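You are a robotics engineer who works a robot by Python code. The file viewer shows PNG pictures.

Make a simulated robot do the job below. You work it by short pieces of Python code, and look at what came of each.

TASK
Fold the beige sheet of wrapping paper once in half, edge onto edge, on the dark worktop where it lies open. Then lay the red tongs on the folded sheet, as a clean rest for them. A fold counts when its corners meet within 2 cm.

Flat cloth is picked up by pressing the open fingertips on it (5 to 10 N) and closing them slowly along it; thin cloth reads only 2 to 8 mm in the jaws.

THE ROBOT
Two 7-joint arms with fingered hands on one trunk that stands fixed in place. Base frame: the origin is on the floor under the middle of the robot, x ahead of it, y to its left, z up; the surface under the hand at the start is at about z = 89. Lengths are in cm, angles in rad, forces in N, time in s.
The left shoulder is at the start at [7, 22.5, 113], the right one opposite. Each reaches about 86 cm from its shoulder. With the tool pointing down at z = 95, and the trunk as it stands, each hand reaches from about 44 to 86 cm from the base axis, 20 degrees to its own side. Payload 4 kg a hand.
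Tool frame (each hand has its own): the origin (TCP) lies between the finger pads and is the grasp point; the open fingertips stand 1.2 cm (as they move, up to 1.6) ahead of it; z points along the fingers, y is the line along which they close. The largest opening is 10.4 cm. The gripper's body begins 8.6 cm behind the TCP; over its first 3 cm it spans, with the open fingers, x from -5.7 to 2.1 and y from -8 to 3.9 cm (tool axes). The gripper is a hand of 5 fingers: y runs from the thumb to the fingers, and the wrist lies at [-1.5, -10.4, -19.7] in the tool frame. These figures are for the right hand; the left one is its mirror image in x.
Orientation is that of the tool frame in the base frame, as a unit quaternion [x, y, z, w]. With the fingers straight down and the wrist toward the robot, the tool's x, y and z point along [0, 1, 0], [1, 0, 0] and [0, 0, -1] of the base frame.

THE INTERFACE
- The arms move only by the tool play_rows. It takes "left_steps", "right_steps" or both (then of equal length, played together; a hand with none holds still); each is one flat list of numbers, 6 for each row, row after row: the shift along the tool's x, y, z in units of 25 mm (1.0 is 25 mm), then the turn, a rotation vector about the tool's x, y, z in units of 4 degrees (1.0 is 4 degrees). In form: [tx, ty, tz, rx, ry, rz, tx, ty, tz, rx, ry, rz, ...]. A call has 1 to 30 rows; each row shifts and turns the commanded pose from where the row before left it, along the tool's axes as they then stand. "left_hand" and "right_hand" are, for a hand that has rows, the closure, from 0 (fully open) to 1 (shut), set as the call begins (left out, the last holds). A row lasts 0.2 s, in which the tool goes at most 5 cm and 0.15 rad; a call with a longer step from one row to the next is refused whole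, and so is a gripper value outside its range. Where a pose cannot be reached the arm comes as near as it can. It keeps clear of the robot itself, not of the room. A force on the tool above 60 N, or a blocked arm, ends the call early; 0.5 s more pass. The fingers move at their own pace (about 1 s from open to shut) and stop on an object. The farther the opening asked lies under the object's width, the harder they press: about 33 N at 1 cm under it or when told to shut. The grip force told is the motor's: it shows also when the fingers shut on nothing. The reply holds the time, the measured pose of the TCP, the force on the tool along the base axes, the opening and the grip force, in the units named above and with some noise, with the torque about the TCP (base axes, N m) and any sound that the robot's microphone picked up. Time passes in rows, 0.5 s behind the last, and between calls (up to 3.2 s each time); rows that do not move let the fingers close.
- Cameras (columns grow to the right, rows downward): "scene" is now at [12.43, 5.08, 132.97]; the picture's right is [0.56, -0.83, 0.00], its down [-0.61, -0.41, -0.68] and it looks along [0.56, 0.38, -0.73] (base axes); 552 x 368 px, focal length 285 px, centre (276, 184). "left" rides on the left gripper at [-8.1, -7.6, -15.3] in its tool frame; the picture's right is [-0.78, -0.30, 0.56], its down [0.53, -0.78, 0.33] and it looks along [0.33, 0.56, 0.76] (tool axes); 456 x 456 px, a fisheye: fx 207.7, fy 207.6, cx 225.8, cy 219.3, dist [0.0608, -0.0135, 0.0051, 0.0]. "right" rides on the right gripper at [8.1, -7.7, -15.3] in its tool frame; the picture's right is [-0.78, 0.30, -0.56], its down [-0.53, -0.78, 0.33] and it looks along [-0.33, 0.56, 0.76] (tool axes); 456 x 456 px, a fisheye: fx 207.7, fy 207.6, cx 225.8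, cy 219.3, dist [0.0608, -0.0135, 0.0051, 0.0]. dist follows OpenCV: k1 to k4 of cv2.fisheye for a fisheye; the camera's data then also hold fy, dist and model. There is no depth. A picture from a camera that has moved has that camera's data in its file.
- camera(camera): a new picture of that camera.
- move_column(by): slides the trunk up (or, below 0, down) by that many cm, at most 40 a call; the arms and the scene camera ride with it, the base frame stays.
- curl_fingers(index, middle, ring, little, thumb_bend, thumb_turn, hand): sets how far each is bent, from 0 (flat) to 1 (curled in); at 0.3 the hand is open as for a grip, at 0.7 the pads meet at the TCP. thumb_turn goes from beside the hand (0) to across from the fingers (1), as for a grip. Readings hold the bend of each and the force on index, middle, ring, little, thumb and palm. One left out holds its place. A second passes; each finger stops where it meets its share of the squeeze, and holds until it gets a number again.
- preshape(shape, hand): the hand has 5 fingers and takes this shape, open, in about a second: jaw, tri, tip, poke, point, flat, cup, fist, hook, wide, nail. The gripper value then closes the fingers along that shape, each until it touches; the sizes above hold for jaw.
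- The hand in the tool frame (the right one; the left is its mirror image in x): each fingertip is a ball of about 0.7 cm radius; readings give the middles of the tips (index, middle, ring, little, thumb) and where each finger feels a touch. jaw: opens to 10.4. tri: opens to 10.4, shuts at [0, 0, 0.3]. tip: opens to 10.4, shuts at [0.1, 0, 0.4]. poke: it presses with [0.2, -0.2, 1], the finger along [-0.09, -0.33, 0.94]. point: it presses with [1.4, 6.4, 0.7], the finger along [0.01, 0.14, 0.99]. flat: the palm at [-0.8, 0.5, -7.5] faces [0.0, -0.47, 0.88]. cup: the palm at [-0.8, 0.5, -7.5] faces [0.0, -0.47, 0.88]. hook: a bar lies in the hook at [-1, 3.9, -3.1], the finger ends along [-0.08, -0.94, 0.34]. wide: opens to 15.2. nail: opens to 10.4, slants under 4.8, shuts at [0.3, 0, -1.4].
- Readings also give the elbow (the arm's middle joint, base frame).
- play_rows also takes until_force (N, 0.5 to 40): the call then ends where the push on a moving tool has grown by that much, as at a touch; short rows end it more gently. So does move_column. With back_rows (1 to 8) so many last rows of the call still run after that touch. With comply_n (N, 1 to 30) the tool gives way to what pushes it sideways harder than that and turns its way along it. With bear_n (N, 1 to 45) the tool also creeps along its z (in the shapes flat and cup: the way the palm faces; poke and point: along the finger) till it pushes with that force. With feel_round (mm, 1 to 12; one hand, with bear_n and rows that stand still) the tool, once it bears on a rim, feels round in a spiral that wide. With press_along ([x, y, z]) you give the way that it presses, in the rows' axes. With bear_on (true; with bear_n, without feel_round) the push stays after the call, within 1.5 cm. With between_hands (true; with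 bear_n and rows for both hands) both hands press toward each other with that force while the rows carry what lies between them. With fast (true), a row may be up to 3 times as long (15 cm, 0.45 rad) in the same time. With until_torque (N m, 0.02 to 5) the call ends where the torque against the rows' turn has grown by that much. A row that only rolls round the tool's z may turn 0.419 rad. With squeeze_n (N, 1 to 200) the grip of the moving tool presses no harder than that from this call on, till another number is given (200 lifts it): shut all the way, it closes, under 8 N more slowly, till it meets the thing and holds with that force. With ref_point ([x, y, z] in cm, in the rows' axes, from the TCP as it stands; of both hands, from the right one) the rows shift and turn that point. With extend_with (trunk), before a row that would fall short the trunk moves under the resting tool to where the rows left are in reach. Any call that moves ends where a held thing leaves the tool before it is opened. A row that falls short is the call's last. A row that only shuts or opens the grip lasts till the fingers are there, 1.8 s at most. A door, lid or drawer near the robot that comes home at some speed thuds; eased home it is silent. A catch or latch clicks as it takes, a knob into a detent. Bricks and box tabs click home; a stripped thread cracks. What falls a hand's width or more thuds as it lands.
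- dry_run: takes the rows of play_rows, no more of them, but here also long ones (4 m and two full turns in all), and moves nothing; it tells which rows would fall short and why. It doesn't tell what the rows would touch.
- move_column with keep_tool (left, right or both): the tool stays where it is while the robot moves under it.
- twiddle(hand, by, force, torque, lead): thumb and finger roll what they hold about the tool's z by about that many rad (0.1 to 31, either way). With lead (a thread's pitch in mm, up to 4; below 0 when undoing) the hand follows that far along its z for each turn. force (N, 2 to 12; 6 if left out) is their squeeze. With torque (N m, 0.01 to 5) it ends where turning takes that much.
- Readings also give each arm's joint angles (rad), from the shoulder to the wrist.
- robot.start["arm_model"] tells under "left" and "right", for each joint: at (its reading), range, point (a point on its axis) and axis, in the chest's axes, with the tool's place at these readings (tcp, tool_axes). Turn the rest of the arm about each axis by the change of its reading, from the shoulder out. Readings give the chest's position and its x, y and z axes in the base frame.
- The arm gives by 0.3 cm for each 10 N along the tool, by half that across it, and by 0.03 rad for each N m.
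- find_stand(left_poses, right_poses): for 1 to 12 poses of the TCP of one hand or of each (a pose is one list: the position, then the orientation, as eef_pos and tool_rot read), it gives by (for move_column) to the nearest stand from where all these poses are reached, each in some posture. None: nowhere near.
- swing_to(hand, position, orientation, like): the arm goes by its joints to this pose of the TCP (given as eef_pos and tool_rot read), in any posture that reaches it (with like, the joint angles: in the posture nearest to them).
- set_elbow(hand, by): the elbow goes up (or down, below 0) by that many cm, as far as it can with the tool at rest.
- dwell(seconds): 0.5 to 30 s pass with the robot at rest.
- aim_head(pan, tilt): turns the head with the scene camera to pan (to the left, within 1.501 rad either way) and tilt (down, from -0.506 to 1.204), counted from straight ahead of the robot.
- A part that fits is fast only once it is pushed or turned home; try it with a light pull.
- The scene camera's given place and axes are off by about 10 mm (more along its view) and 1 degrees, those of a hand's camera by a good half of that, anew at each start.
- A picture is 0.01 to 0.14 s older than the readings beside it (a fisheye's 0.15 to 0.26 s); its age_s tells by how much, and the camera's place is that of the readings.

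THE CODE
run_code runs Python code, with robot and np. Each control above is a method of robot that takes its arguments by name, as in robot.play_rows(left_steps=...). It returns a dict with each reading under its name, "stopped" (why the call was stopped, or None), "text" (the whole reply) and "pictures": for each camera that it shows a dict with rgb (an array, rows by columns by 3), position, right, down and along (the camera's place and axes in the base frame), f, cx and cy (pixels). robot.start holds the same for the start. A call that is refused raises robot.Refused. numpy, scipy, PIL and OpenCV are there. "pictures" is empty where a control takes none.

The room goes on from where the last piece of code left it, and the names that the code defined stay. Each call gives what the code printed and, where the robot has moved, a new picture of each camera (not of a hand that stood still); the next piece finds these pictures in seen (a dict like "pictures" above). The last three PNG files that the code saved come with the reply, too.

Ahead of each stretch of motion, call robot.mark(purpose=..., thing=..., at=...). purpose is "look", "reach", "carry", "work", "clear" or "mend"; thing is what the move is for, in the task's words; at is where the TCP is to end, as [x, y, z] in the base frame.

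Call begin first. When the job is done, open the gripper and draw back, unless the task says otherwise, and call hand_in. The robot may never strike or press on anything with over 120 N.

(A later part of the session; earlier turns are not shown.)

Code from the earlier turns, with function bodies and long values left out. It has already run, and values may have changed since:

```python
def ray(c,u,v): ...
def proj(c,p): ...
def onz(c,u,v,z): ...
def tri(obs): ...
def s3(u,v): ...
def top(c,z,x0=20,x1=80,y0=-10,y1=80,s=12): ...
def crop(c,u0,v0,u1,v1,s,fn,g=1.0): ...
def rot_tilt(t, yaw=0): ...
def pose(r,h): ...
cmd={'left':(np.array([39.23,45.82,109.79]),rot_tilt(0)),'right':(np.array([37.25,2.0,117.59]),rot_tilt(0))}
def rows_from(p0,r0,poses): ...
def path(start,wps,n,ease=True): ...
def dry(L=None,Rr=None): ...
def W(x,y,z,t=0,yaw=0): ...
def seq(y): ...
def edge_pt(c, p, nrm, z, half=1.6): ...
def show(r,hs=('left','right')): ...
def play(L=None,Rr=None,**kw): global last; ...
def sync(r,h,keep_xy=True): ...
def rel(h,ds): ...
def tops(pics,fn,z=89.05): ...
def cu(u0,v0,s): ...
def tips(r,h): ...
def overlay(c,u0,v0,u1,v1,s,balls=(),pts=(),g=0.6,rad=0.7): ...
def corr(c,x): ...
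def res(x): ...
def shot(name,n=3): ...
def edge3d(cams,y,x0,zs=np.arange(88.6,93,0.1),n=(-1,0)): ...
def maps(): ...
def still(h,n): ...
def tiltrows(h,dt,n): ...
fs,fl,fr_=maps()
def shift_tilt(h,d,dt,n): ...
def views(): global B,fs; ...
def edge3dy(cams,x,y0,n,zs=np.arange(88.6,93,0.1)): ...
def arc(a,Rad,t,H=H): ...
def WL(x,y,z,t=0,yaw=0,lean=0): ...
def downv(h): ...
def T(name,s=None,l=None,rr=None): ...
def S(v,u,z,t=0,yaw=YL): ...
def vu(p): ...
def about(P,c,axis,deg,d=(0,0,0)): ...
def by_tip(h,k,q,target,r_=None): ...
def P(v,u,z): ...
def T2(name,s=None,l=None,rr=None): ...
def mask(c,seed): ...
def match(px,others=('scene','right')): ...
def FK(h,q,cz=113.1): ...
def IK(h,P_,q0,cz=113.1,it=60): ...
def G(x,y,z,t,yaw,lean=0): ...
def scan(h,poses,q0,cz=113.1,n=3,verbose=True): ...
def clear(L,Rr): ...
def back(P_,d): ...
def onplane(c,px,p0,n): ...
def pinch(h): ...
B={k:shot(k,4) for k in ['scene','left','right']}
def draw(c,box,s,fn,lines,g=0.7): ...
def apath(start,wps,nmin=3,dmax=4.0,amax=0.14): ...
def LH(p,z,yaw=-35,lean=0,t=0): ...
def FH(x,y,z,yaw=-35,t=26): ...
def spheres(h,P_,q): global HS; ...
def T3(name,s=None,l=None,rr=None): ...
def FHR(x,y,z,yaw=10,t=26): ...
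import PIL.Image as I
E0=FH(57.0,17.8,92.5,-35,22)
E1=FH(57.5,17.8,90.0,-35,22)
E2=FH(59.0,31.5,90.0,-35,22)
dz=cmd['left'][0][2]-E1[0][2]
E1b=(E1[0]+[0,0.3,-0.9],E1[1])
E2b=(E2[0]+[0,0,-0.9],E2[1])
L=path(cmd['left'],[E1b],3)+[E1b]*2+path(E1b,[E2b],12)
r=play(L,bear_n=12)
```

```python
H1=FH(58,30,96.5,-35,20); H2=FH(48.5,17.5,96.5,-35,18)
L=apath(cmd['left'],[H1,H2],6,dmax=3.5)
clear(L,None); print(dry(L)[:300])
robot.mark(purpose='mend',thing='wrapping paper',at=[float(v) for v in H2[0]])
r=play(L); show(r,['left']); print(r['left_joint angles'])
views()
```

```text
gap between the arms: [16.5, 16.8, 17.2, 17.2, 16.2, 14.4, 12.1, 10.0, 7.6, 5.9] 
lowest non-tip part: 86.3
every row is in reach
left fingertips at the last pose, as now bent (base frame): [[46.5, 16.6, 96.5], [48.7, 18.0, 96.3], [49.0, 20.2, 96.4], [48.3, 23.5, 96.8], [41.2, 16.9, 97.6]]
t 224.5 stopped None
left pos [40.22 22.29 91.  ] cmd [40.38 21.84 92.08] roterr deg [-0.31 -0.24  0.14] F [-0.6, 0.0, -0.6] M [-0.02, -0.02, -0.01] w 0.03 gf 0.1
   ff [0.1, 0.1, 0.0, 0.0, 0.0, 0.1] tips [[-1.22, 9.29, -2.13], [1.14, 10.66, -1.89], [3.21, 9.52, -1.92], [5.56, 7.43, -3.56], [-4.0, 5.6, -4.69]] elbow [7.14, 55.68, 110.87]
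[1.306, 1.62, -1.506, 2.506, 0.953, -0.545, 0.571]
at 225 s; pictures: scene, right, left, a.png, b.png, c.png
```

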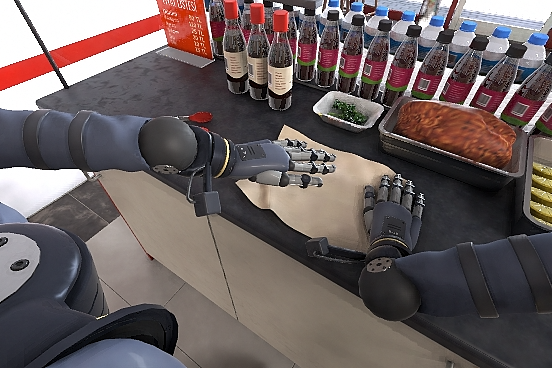

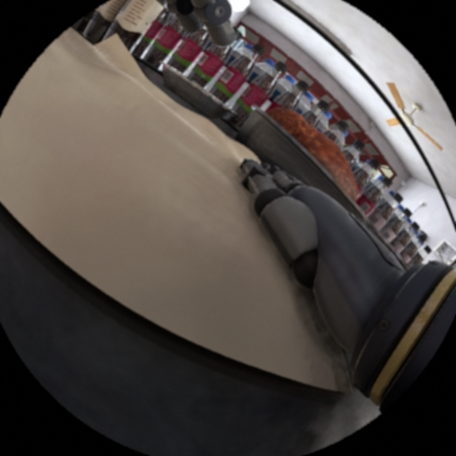

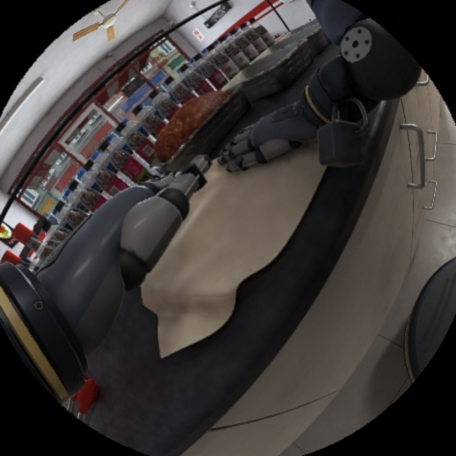

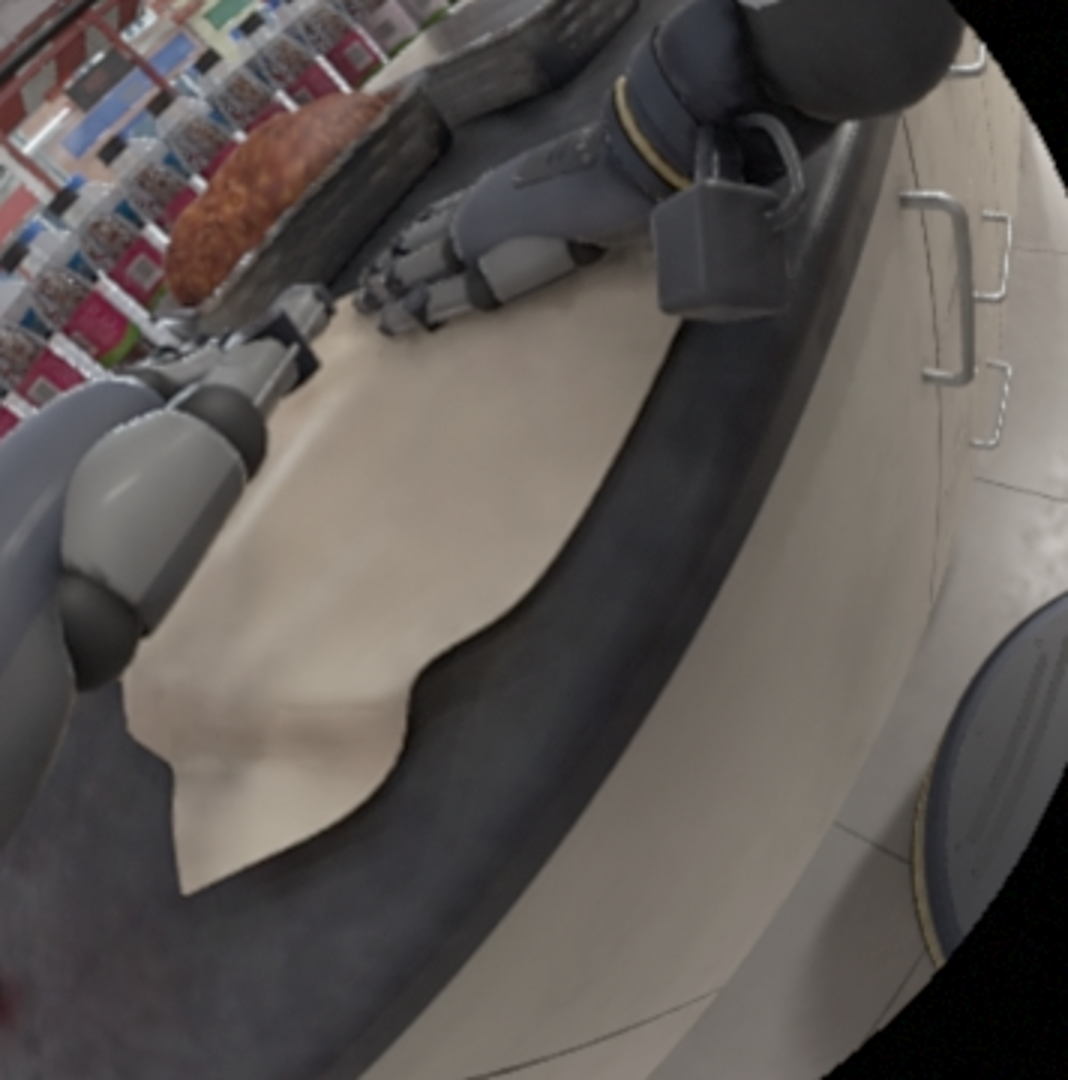

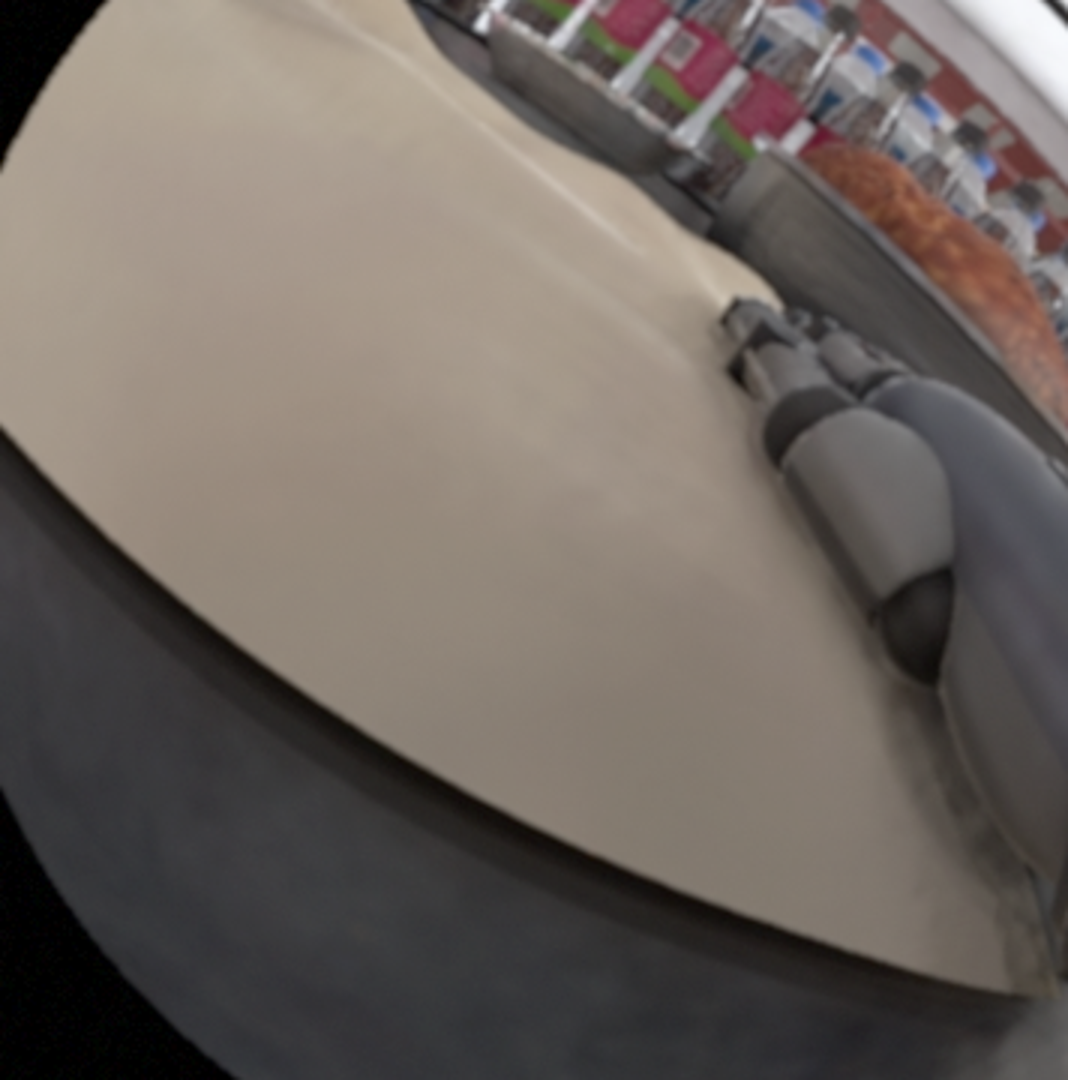

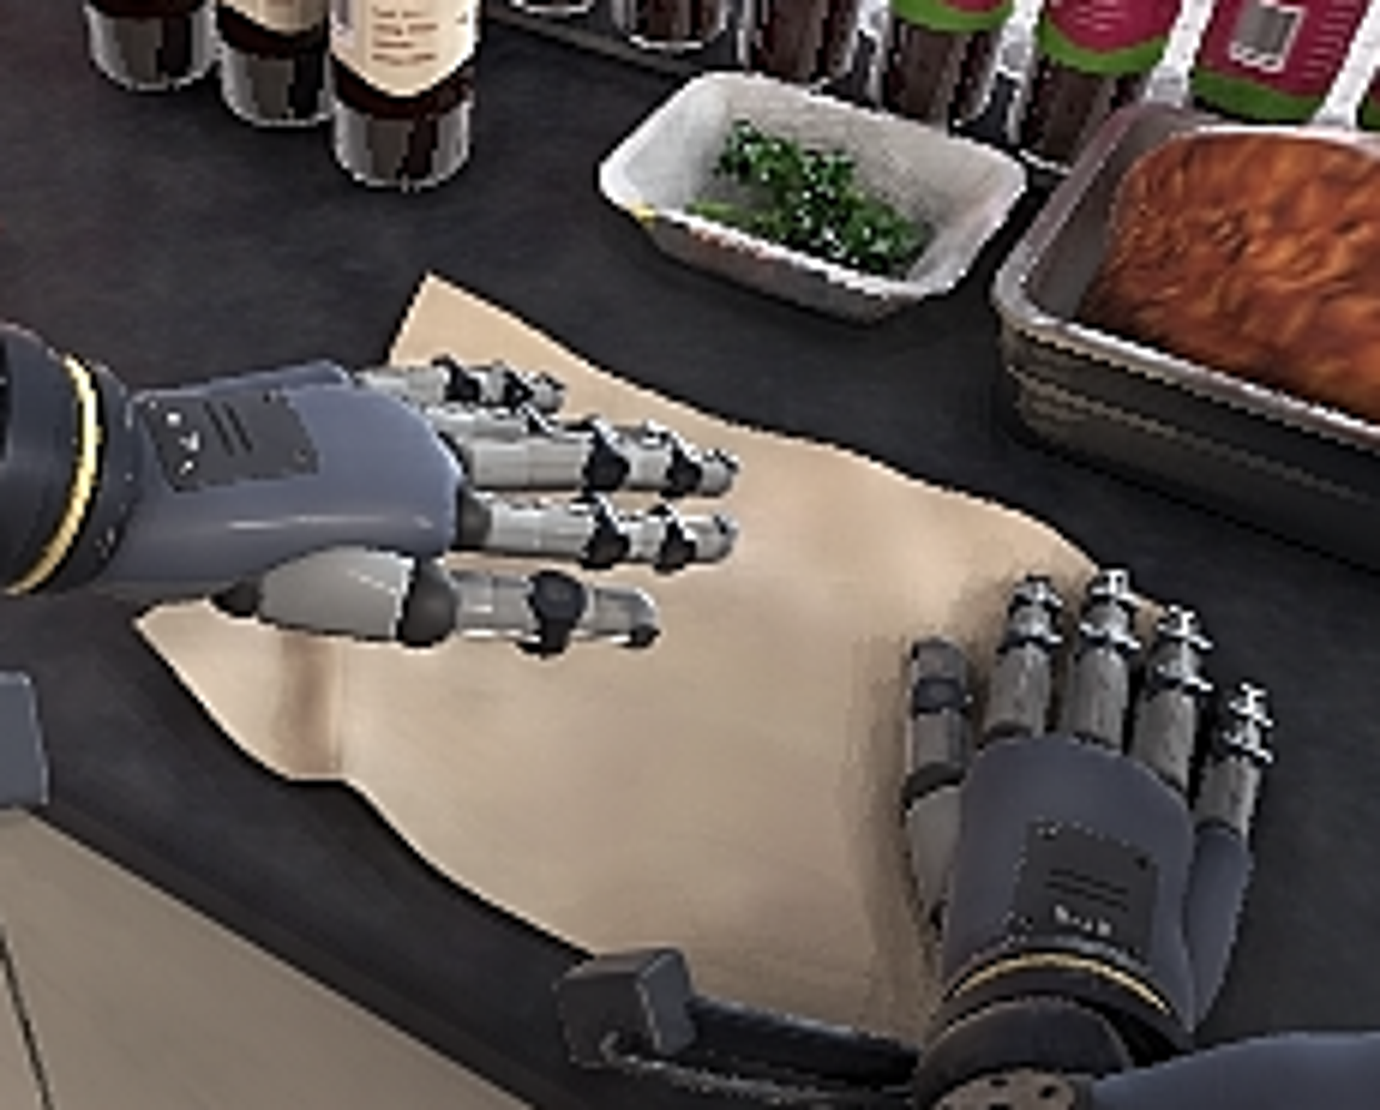

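```python
cmd['left']=(pose(r,'left')[0],cmd['left'][1])
zl=fl
NL=T3('NL',s=(135,622),l=(184,894))
T3('ridge near',s=(345,780),l=(418,675))
T3('valley near',s=(285,778),l=(385,785))
crop(B['right'],40,0,300,200,5,'b.png',0.7)
for z in (89.3,91,92,93): print(z,onz(B['scene'],*fs(430,273),z))
```

```text
NL [37.  30.9 92.7] err 0.5
ridge near [36.2 22.7 91.5] err 0.1
valley near [37.5 26.  88.2] err 2.3
89.3 [61.2  35.59 89.3 ]
91 [59.15 34.33 91.  ]
92 [57.94 33.59 92.  ]
93 [56.74 32.84 93.  ]
at 225 s; pictures: b.png
```

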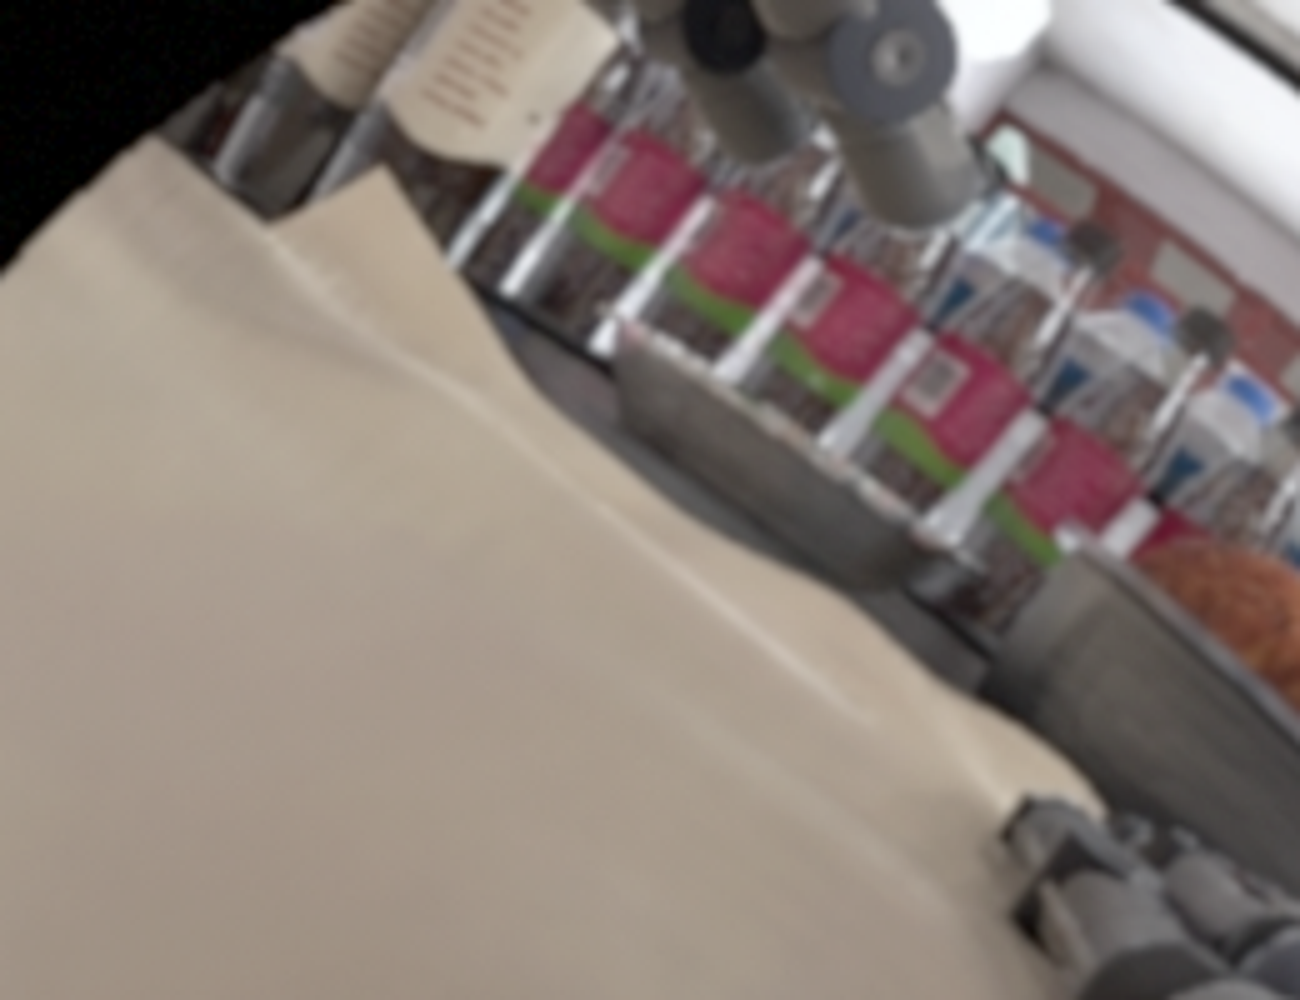

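```python
D0=FH(47.5,18.5,92,-36,20); D1=FH(46.3,20,89.5,-38,20); D2=FH(37.3,32.5,89.3,-50,20)
La=apath(cmd['left'],[D0,D1],4,dmax=2.5)
Lb=[D1]*2+path(D1,[D2],14)+[D2]*3
q=r['left_joint angles']
for P_ in (La+Lb)[::3]:
    q,e,m,_=IK('left',P_,q,r['chest position'][2]); print(np.round(q,2),round(e,2),round(m.min(),2))
clear(La,None); print(dry(La+Lb)[:300])
```

```text
[ 1.27  1.63 -1.55  2.5   0.84 -0.49  0.62] 0.0 0.01
[ 1.17  1.69 -1.68  2.43  0.71 -0.25  0.56] 0.0 0.08
[ 1.14  1.71 -1.65  2.42  0.79 -0.22  0.47] 0.0 0.09
[ 0.76  1.82 -1.34  2.38  1.8  -0.07 -0.56] 0.0 0.13
[ 1.32  1.93 -1.82  2.31  2.31 -0.34 -1.18] 0.0 0.21
[ 1.45  2.03 -1.9   2.21  2.44 -0.56 -1.38] 0.0 0.3
[ 1.49  2.08 -1.92  2.13  2.49 -0.72 -1.49] 0.0 0.38
[ 1.5   2.09 -1.92  2.12  2.49 -0.74 -1.5 ] 0.0 0.37
gap between the arms: [5.1, 4.8, 5.1, 5.6] 
lowest non-tip part: 86.3
every row is in reach
left fingertips at the last pose, as now bent (base frame): [[35.0, 31.8, 90.0], [37.6, 32.4, 90.2], [38.5, 34.5, 89.9], [38.7, 37.9, 90.8], [30.0, 33.4, 91.1]]
at 225 s; pictures: scene
```

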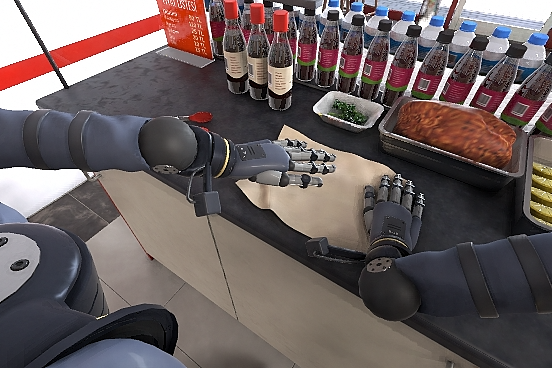

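```python
def qs(h,L,q=None,step=1,pr=True):
    q=r[h+'_joint angles'] if q is None else q; out=[]
    for P_ in L:
        q,e,m,pts=IK(h,P_,q,r['chest position'][2],it=25); out.append((q,e,m.min()))
    if pr:
        for q_,e,m in out[::step]+[out[-1]]: print('  ',np.round(q_,2),round(e,2),round(m,2))
    return out
for t in (12,20,26):
  for y0,y1 in ((-38,-50),(-50,-55),(-30,-35)):
    D0=FH(47.5,18.5,92,y0,t); D1=FH(46.3,20,89.5,y0,t); D2=FH(37.3,32.5,89.3,y1,t)
    L=apath(cmd['left'],[D0,D1],4,dmax=2.5)+path(D1,[D2],8)
    o=qs('left',L,pr=False); print(t,y0,y1,'q6',[round(x[0][5],2) for x in o],'err',round(max(x[1] for x in o),2),'q5',round(o[-1][0][4],2))
```

```text
12 -38 -50 q6 [np.float64(-0.59), np.float64(-0.6), np.float64(-0.54), np.float64(-0.49), np.float64(-0.46), np.float64(-0.42), np.float64(-0.4), np.float64(-0.45), np.float64(-0.53), np.float64(-0.63), np.float64(-0.7), np.float64(-0.75)] err 0.0 q5 2.32
12 -50 -55 q6 [np.float64(-0.55), np.float64(-0.59), np.float64(-0.56), np.float64(-0.51), np.float64(-0.51), np.float64(-0.52), np.float64(-0.56), np.float64(-0.61), np.float64(-0.67), np.float64(-0.74), np.float64(-0.8), np.float64(-0.83)] err 0.0 q5 2.37
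12 -30 -35 q6 [np.float64(-0.64), np.float64(-0.72), np.float64(-0.67), np.float64(-0.61), np.float64(-0.56), np.float64(-0.49), np.float64(-0.39), np.float64(-0.28), np.float64(-0.15), np.float64(-0.28), np.float64(-0.38), np.float64(-0.44)] err 3.25 q5 2.17
20 -38 -50 q6 [np.float64(-0.47), np.float64(-0.37), np.float64(-0.3), np.float64(-0.25), np.float64(-0.2), np.float64(-0.09), np.float64(-0.2), np.float64(-0.34), np.float64(-0.48), np.float64(-0.6), np.float64(-0.69), np.float64(-0.75)] err 0.0 q5 2.49
20 -50 -55 q6 [np.float64(-0.44), np.float64(-0.37), np.float64(-0.34), np.float64(-0.3), np.float64(-0.32), np.float64(-0.37), np.float64(-0.44), np.float64(-0.52), np.float64(-0.62), np.float64(-0.72), np.float64(-0.79), np.float64(-0.84)] err 0.0 q5 2.51
20 -30 -35 q6 [np.float64(-0.54), np.float64(-0.54), np.float64(-0.5), np.float64(-0.44), np.float64(-0.39), np.float64(-0.29), np.float64(-0.18), np.float64(-0.05), np.float64(0.08), np.float64(0.19), np.float64(0.28), np.float64(0.33)] err 2.98 q5 0.27
26 -38 -50 q6 [np.float64(-0.41), np.float64(-0.25), np.float64(-0.18), np.float64(-0.14), np.float64(-0.07), np.float64(0.03), np.float64(0.16), np.float64(0.29), np.float64(0.42), np.float64(0.53), np.float64(0.62), np.float64(0.68)] err 0.0 q5 -0.02
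26 -50 -55 q6 [np.float64(-0.41), np.float64(-0.26), np.float64(-0.22), np.float64(-0.21), np.float64(-0.22), np.float64(-0.28), np.float64(-0.36), np.float64(-0.47), np.float64(-0.58), np.float64(-0.68), np.float64(-0.78), np.float64(-0.86), np.float64(-0.91)] err 0.0 q5 2.51
26 -30 -35 q6 [np.float64(-0.48), np.float64(-0.45), np.float64(-0.44), np.float64(-0.4), np.float64(-0.34), np.float64(-0.25), np.float64(-0.13), np.float64(0.02), np.float64(0.17), np.float64(0.3), np.float64(0.4), np.float64(0.45)] err 1.98 q5 -0.6
at 225 s; pictures: none, as the robot has not moved
```

```python
D0=FH(47.5,18.5,92,-48,18); D1=FH(46.3,20,89.7,-50,18); D2=FH(37.6,32.0,89.5,-55,18)
La=apath(cmd['left'],[D0,D1],4,dmax=2.5)
clear(La,None)
robot.mark(purpose='mend',thing='wrapping paper',at=[float(v) for v in D2[0]])
r=play(La); print(tips(r,'left'), r['stopped'])
Lb=[D1]*3+path(D1,[D2],14)+[D2]*3
r=play(Lb,bear_n=12); show(r,['left']); print(tips(r,'left'),r['left_joint angles'])
cmd['left']=(pose(r,'left')[0],cmd['left'][1])
views()
```

```text
gap between the arms: [5.3, 5.4, 6.1, 6.8] 
lowest non-tip part: 86.3
[[44.14 19.45 90.48]
 [46.71 19.88 90.64]
 [47.6  22.04 90.32]
 [47.8  25.46 91.24]
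 [39.13 20.93 91.75]] None
t 231.1 stopped None
left pos [31.57 38.86 84.19] cmd [31.46 38.86 85.08] roterr deg [-1.25 -0.92 -0.29] F [2.0, -3.9, 8.1] M [-0.44, -0.42, -0.04] w 9.6 gf 0.1
   ff [0.3, 0.5, 0.0, 0.0, 0.0, 0.1] tips [[-1.24, 9.61, -2.36], [1.13, 10.65, -1.98], [3.3, 9.75, -2.36], [5.56, 7.43, -3.56], [-4.0, 5.6, -4.69]] elbow [-4.55, 53.4, 112.67]
[[35.25 31.36 89.63]
 [37.83 31.8  89.62]
 [39.06 33.83 89.68]
 [39.45 37.25 90.04]
 [30.39 33.53 90.48]] [1.381, 1.988, -1.845, 2.044, 2.588, -0.784, -1.618]
at 231 s; pictures: scene, right, left, a.png, b.png, c.png
```

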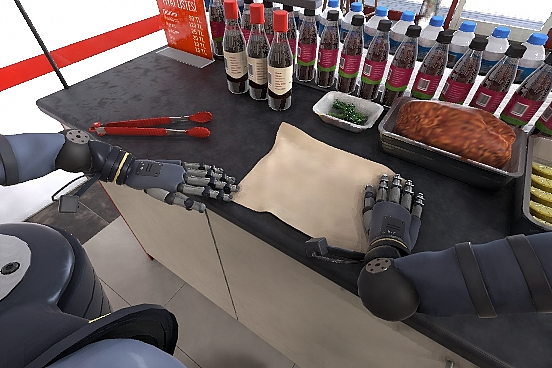

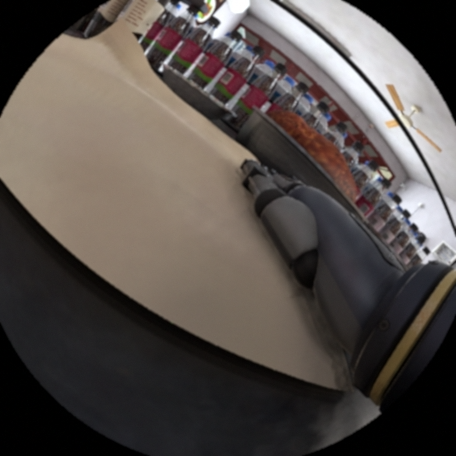

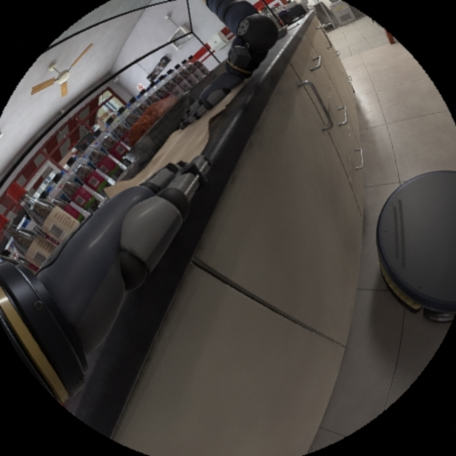

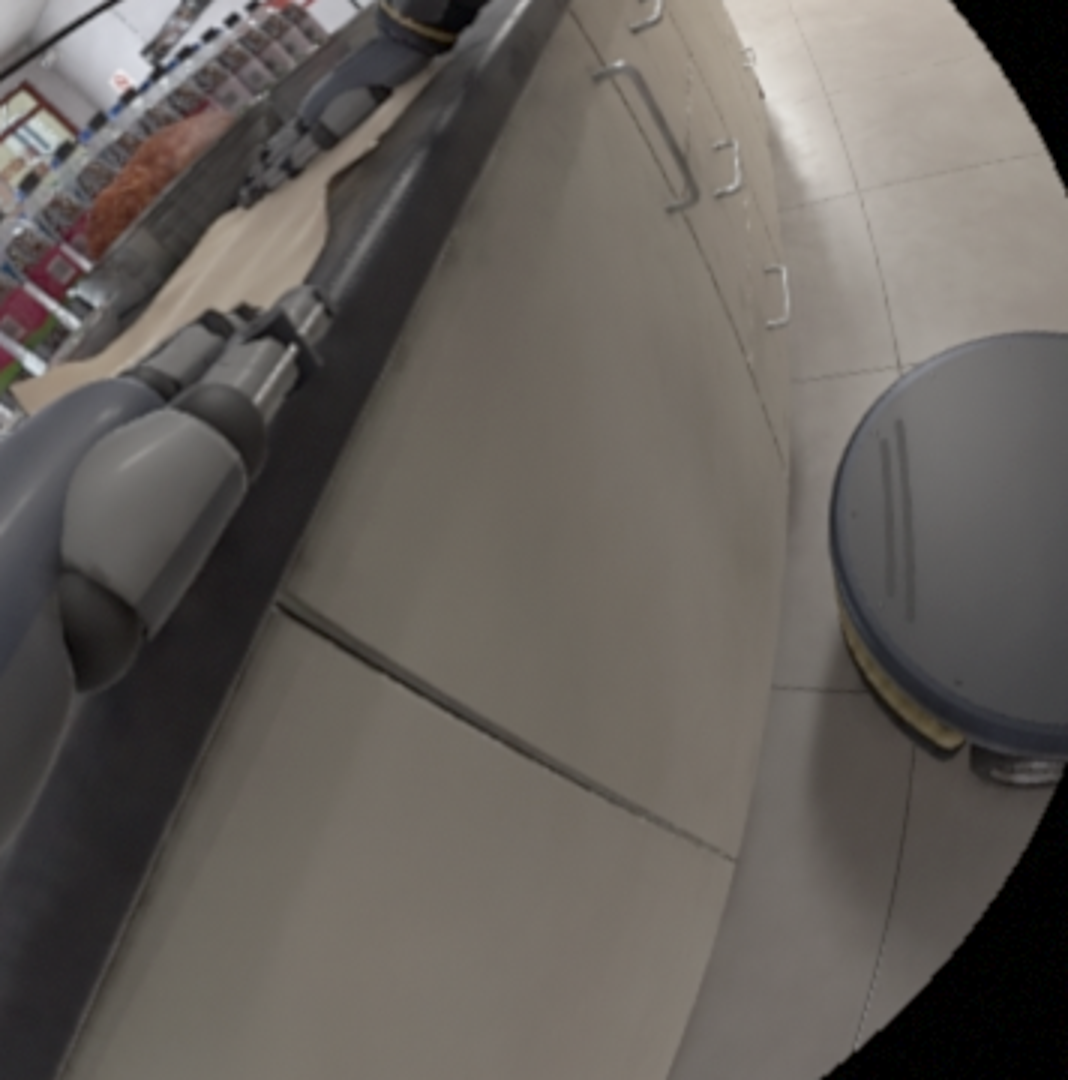

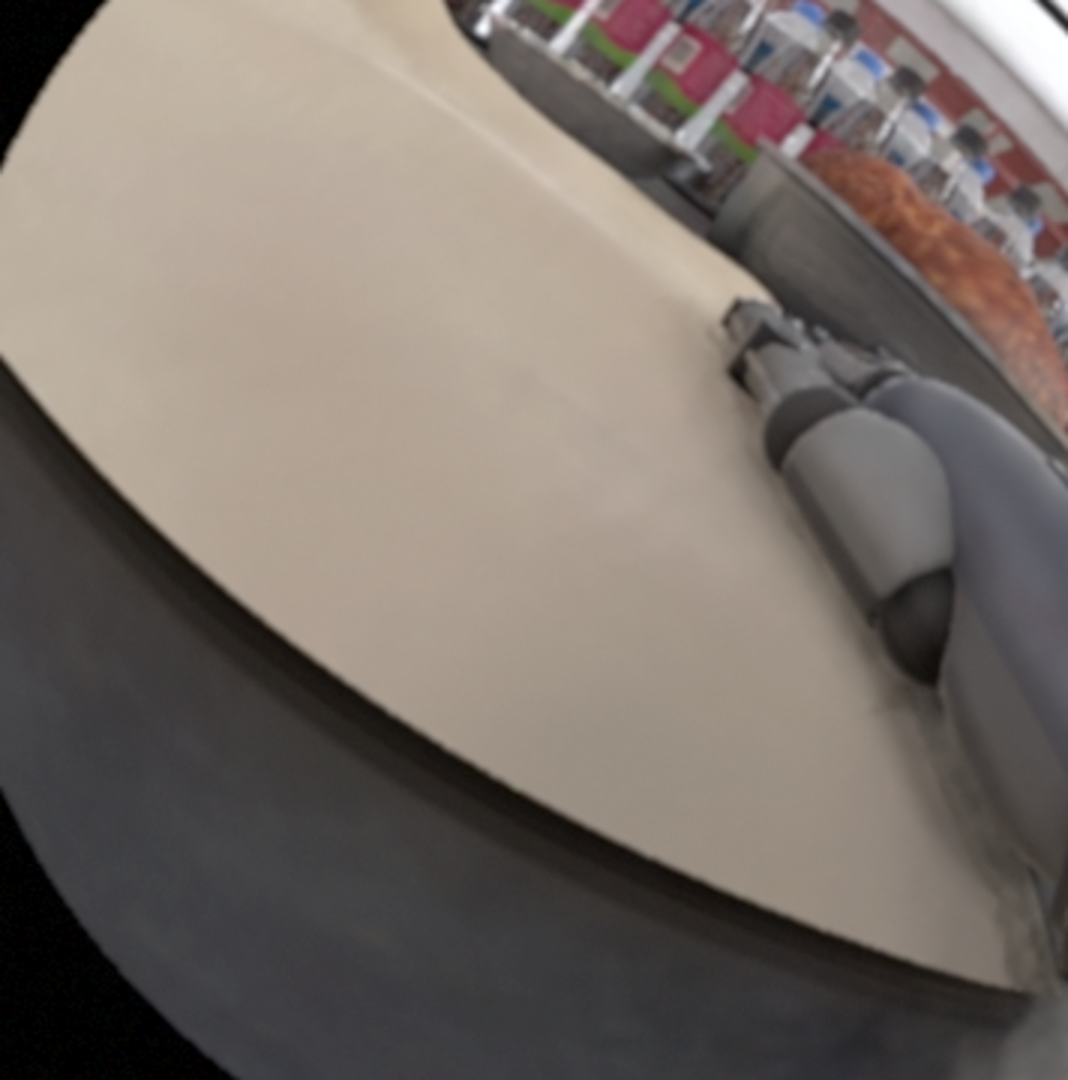

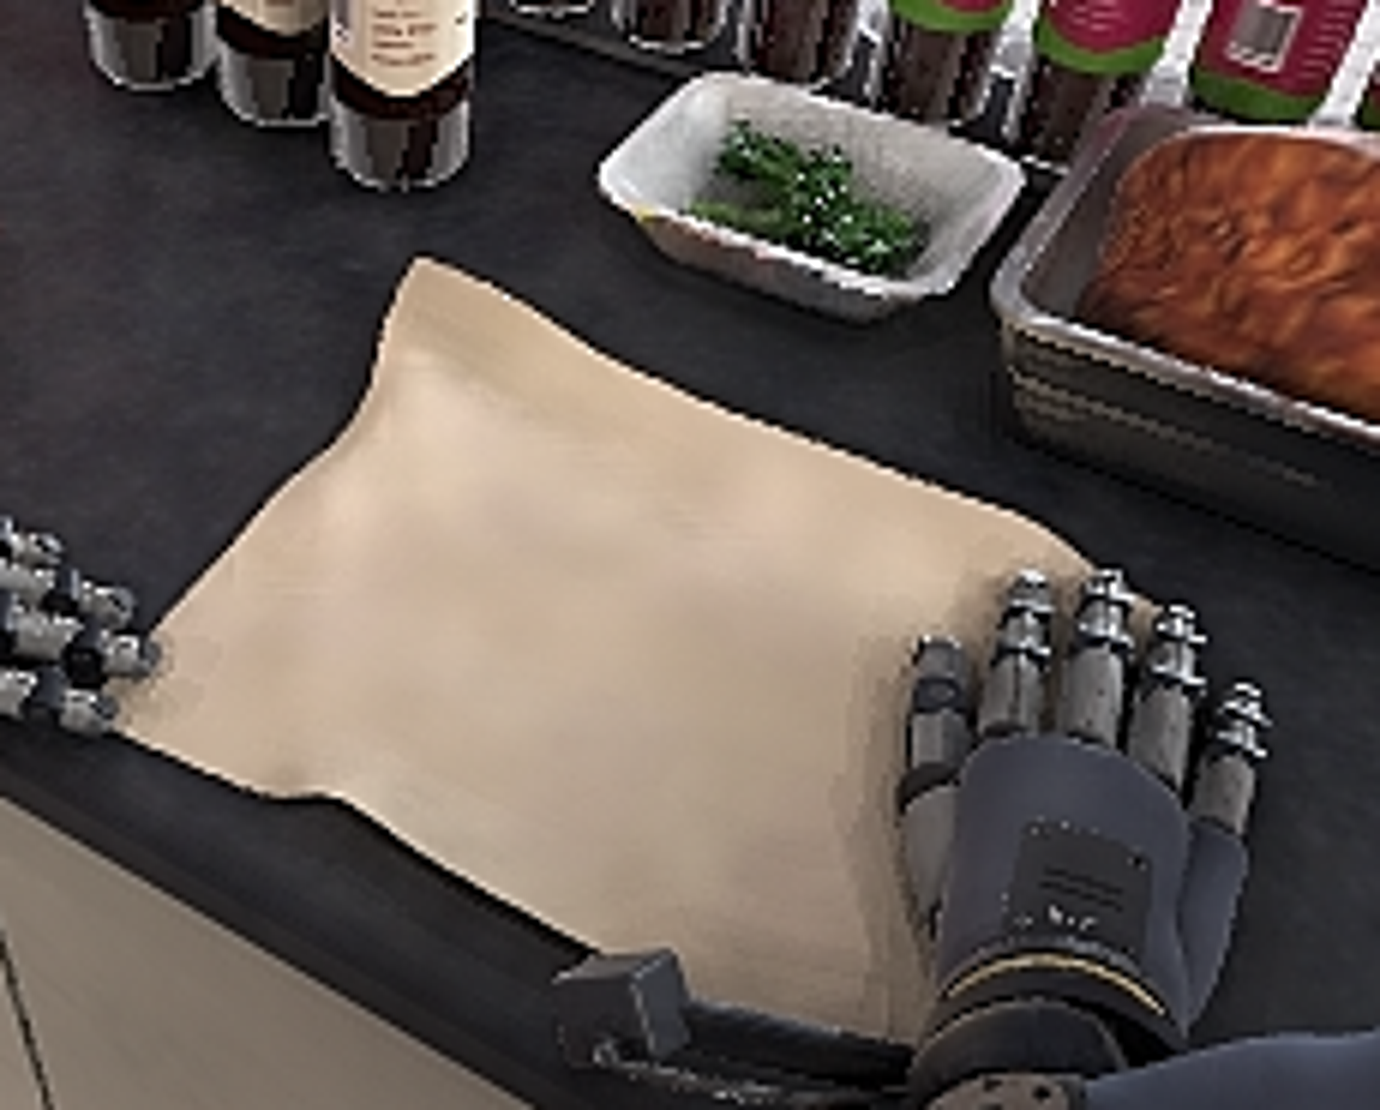

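```python
cmd['right']=(pose(r,'right')[0],cmd['right'][1])
U1=FHR(57.5,5.5,95,10,22); U2=WL(48.5,9,102,0,0,25)
Rr=apath(cmd['right'],[U1,U2],6,dmax=3.5)
qs('right',Rr,step=3); clear(None,Rr); print(dry(None,Rr)[:300])
robot.mark(purpose='reach',thing='wrapping paper',at=[48.5,17.3,89.0])
r=play(None,Rr); show(r,['right'])
cmd['right']=(pose(r,'right')[0],cmd['right'][1])
views()
```

```text
[ 1.9  -0.05 -2.29  2.05 -2.65  1.39 -0.77] 0.0 0.21
   [ 2.11  0.08 -2.14  2.12 -2.38  1.23 -0.93] 0.0 0.39
   [ 2.18  0.25 -1.97  2.03 -2.02  1.01 -1.09] 0.0 0.48
   [ 2.16  0.29 -1.91  1.96 -1.88  0.94 -1.11] 0.0 0.55
gap between the arms: [17.0, 18.5, 20.3, 22.3, 25.1, 28.1, 30.0, 30.7, 31.1] 
lowest non-tip part: 87.4
every row is in reach
right fingertips at the last pose, as now bent (base frame): [[58.0, 9.0, 103.5], [59.0, 7.2, 102.1], [58.2, 4.9, 101.7], [56.0, 2.4, 101.8], [54.3, 9.9, 106.6]]
t 234.3 stopped None
right pos [ 48.46   8.9  100.74] cmd [ 48.5   9.  102. ] roterr deg [-0.17 -0.09  0.4 ] F [-0.9, -0.1, -0.1] M [-0.01, 0.01, -0.01] w 9.59 gf 0.1
   ff [0.0, 0.0, 0.1, 0.0, 0.0, 0.1] tips [[1.12, 9.65, -2.56], [-1.1, 10.57, -1.89], [-3.29, 9.83, -2.49], [-5.47, 7.47, -3.61], [3.98, 5.56, -4.64]] elbow [36.74, -31.48, 121.84]
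at 234 s; pictures: scene, right, a.png, b.png, c.png
```

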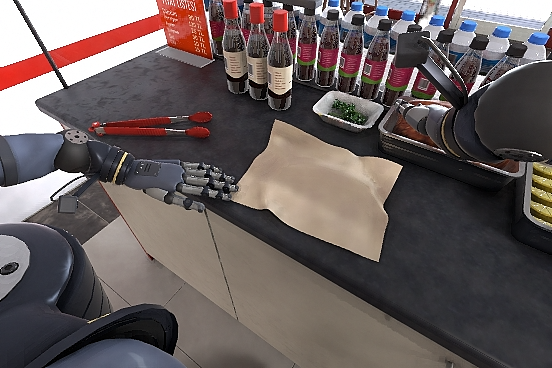

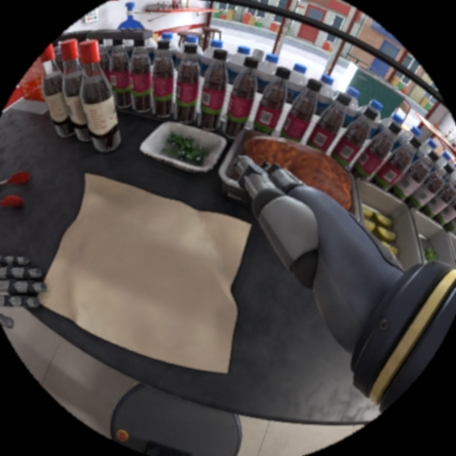

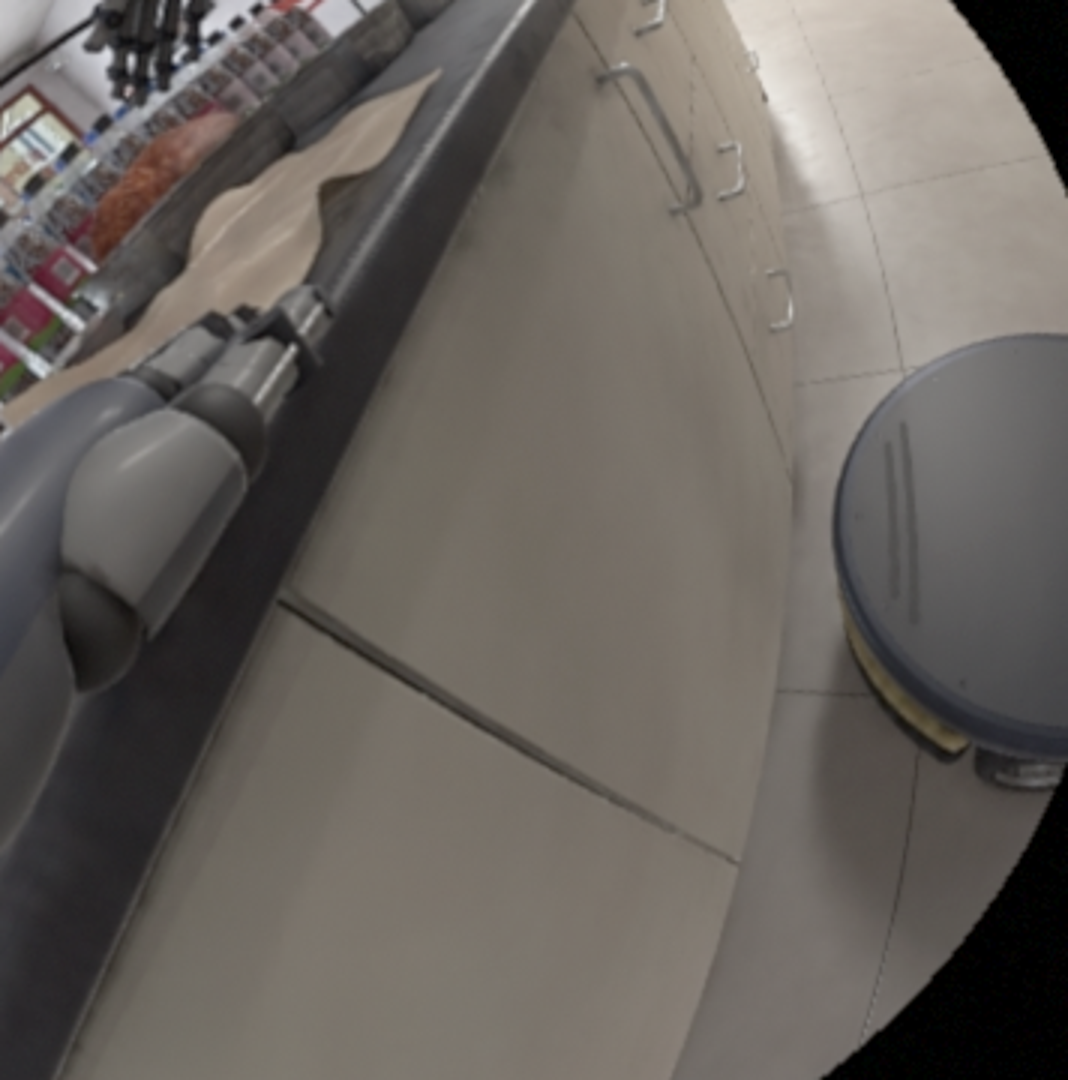

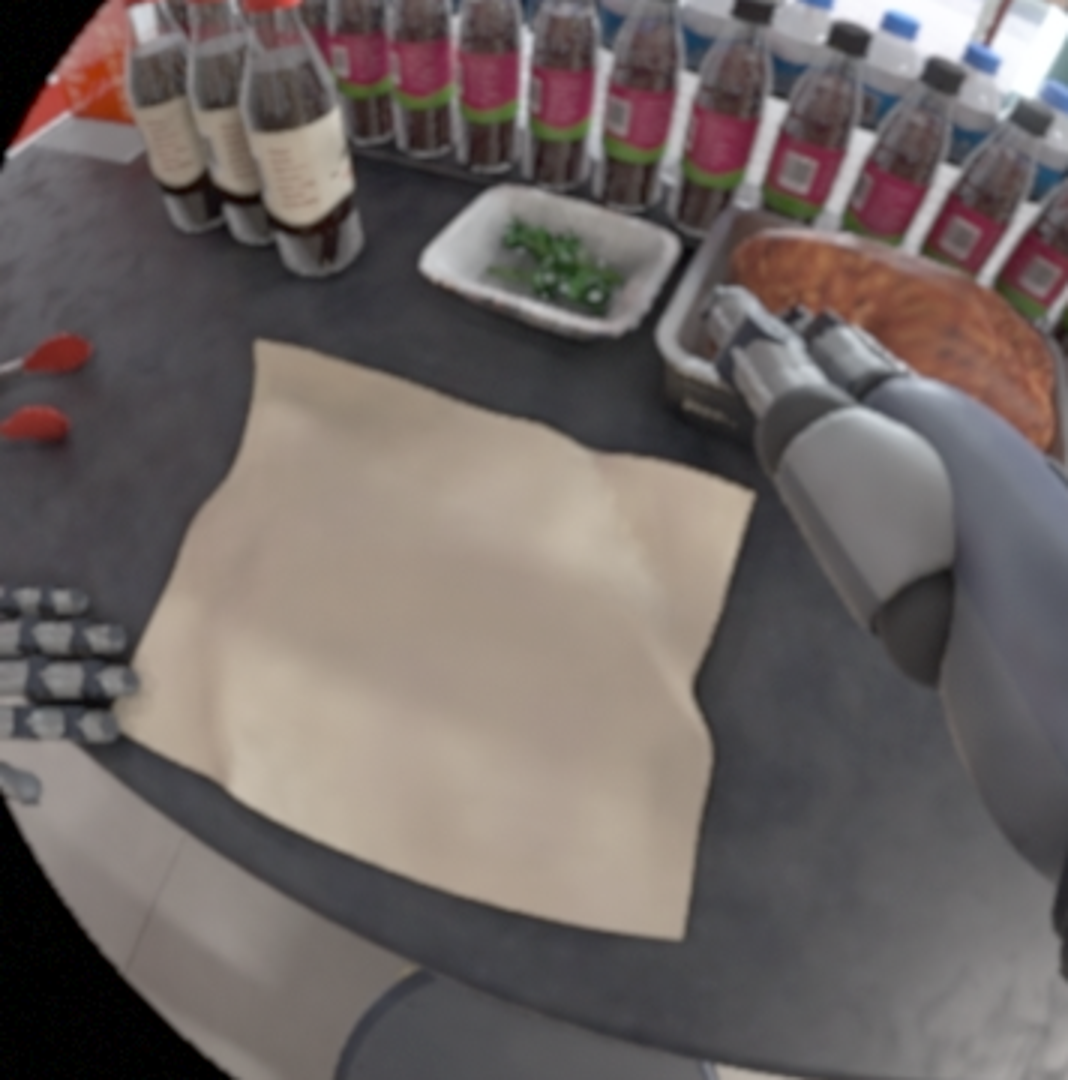

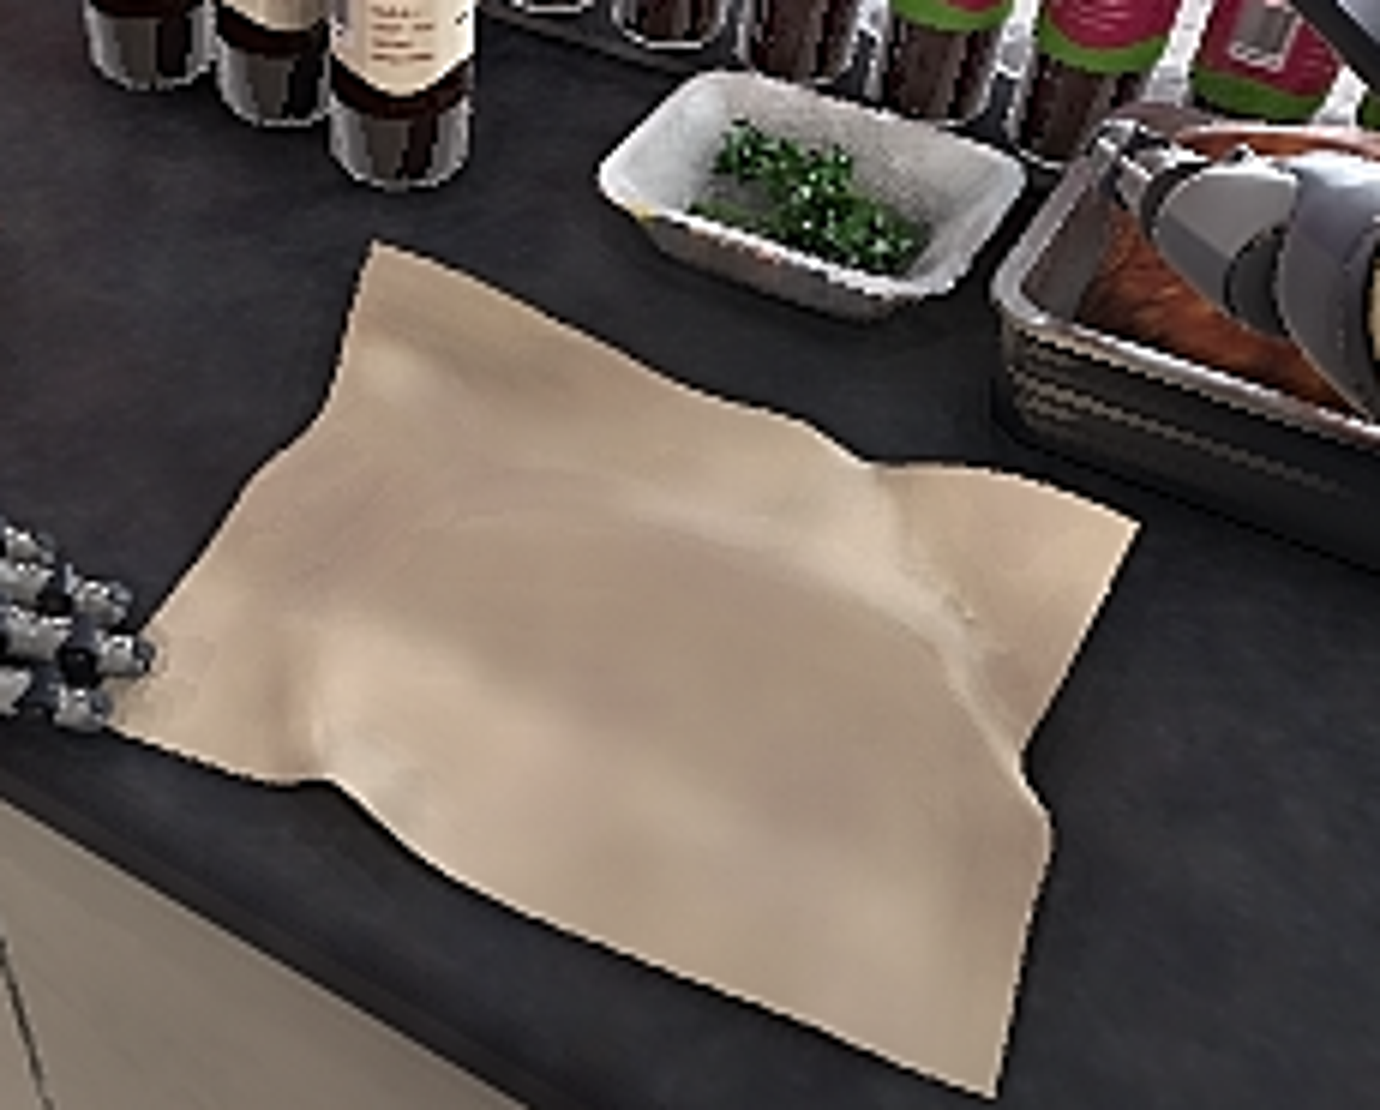

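```python
zl=fl
FL=T3('FL',s=(374,240),rr=(256,340))
FR=T3('FR',s=(1141,523),rr=(756,493))
NR=T3('NR',s=(996,1099),rr=(683,939))
T3('NR3',s=(996,1099),rr=(683,939),l=(441,70))
T3('right edge valley',s=(1022,755),rr=(695,690))
T3('right edge ridge',s=(1054,830),rr=(713,748))
T3('far valley',s=(872,464),rr=(598,451))
T3('far ridge',s=(800,422),rr=(540,422))
T3('left valley',s=(325,412),rr=(228,478))
T3('near ridge',s=(330,778),rr=(228,790),l=(320,185))
print(r['left_contact_force'],tips(r,'left'))
I.fromarray(np.hstack([top(B['scene'],89.3,28,70,-5,45,14),top(B['right'],89.3,28,70,-5,45,14)])).save('a.png')
```

```text
FL [55.5 34.4 94.4] err 0.3
FR [59.7  6.7 91.5] err 0.2
NR [38.3  3.4 89.4] err 0.2
NR3 [38.6  3.5 88.8] err 2.9
right edge valley [48.9  6.6 90.4] err 0.9
right edge ridge [46.7  5.  90.5] err 0.4
far valley [60.  15.7 89.3] err 0.9
far ridge [60.  19.  90.1] err 0.9
left valley [48.9 32.  92. ] err 0.8
near ridge [36.4 23.4 90.8] err 1.0
[-1.5, 0.6, 8.6] [[35.35 31.57 89.72]
 [37.77 31.96 89.71]
 [39.16 34.05 89.77]
 [39.53 37.46 90.12]
 [30.48 33.74 90.53]]
at 234 s; pictures: a.png
```

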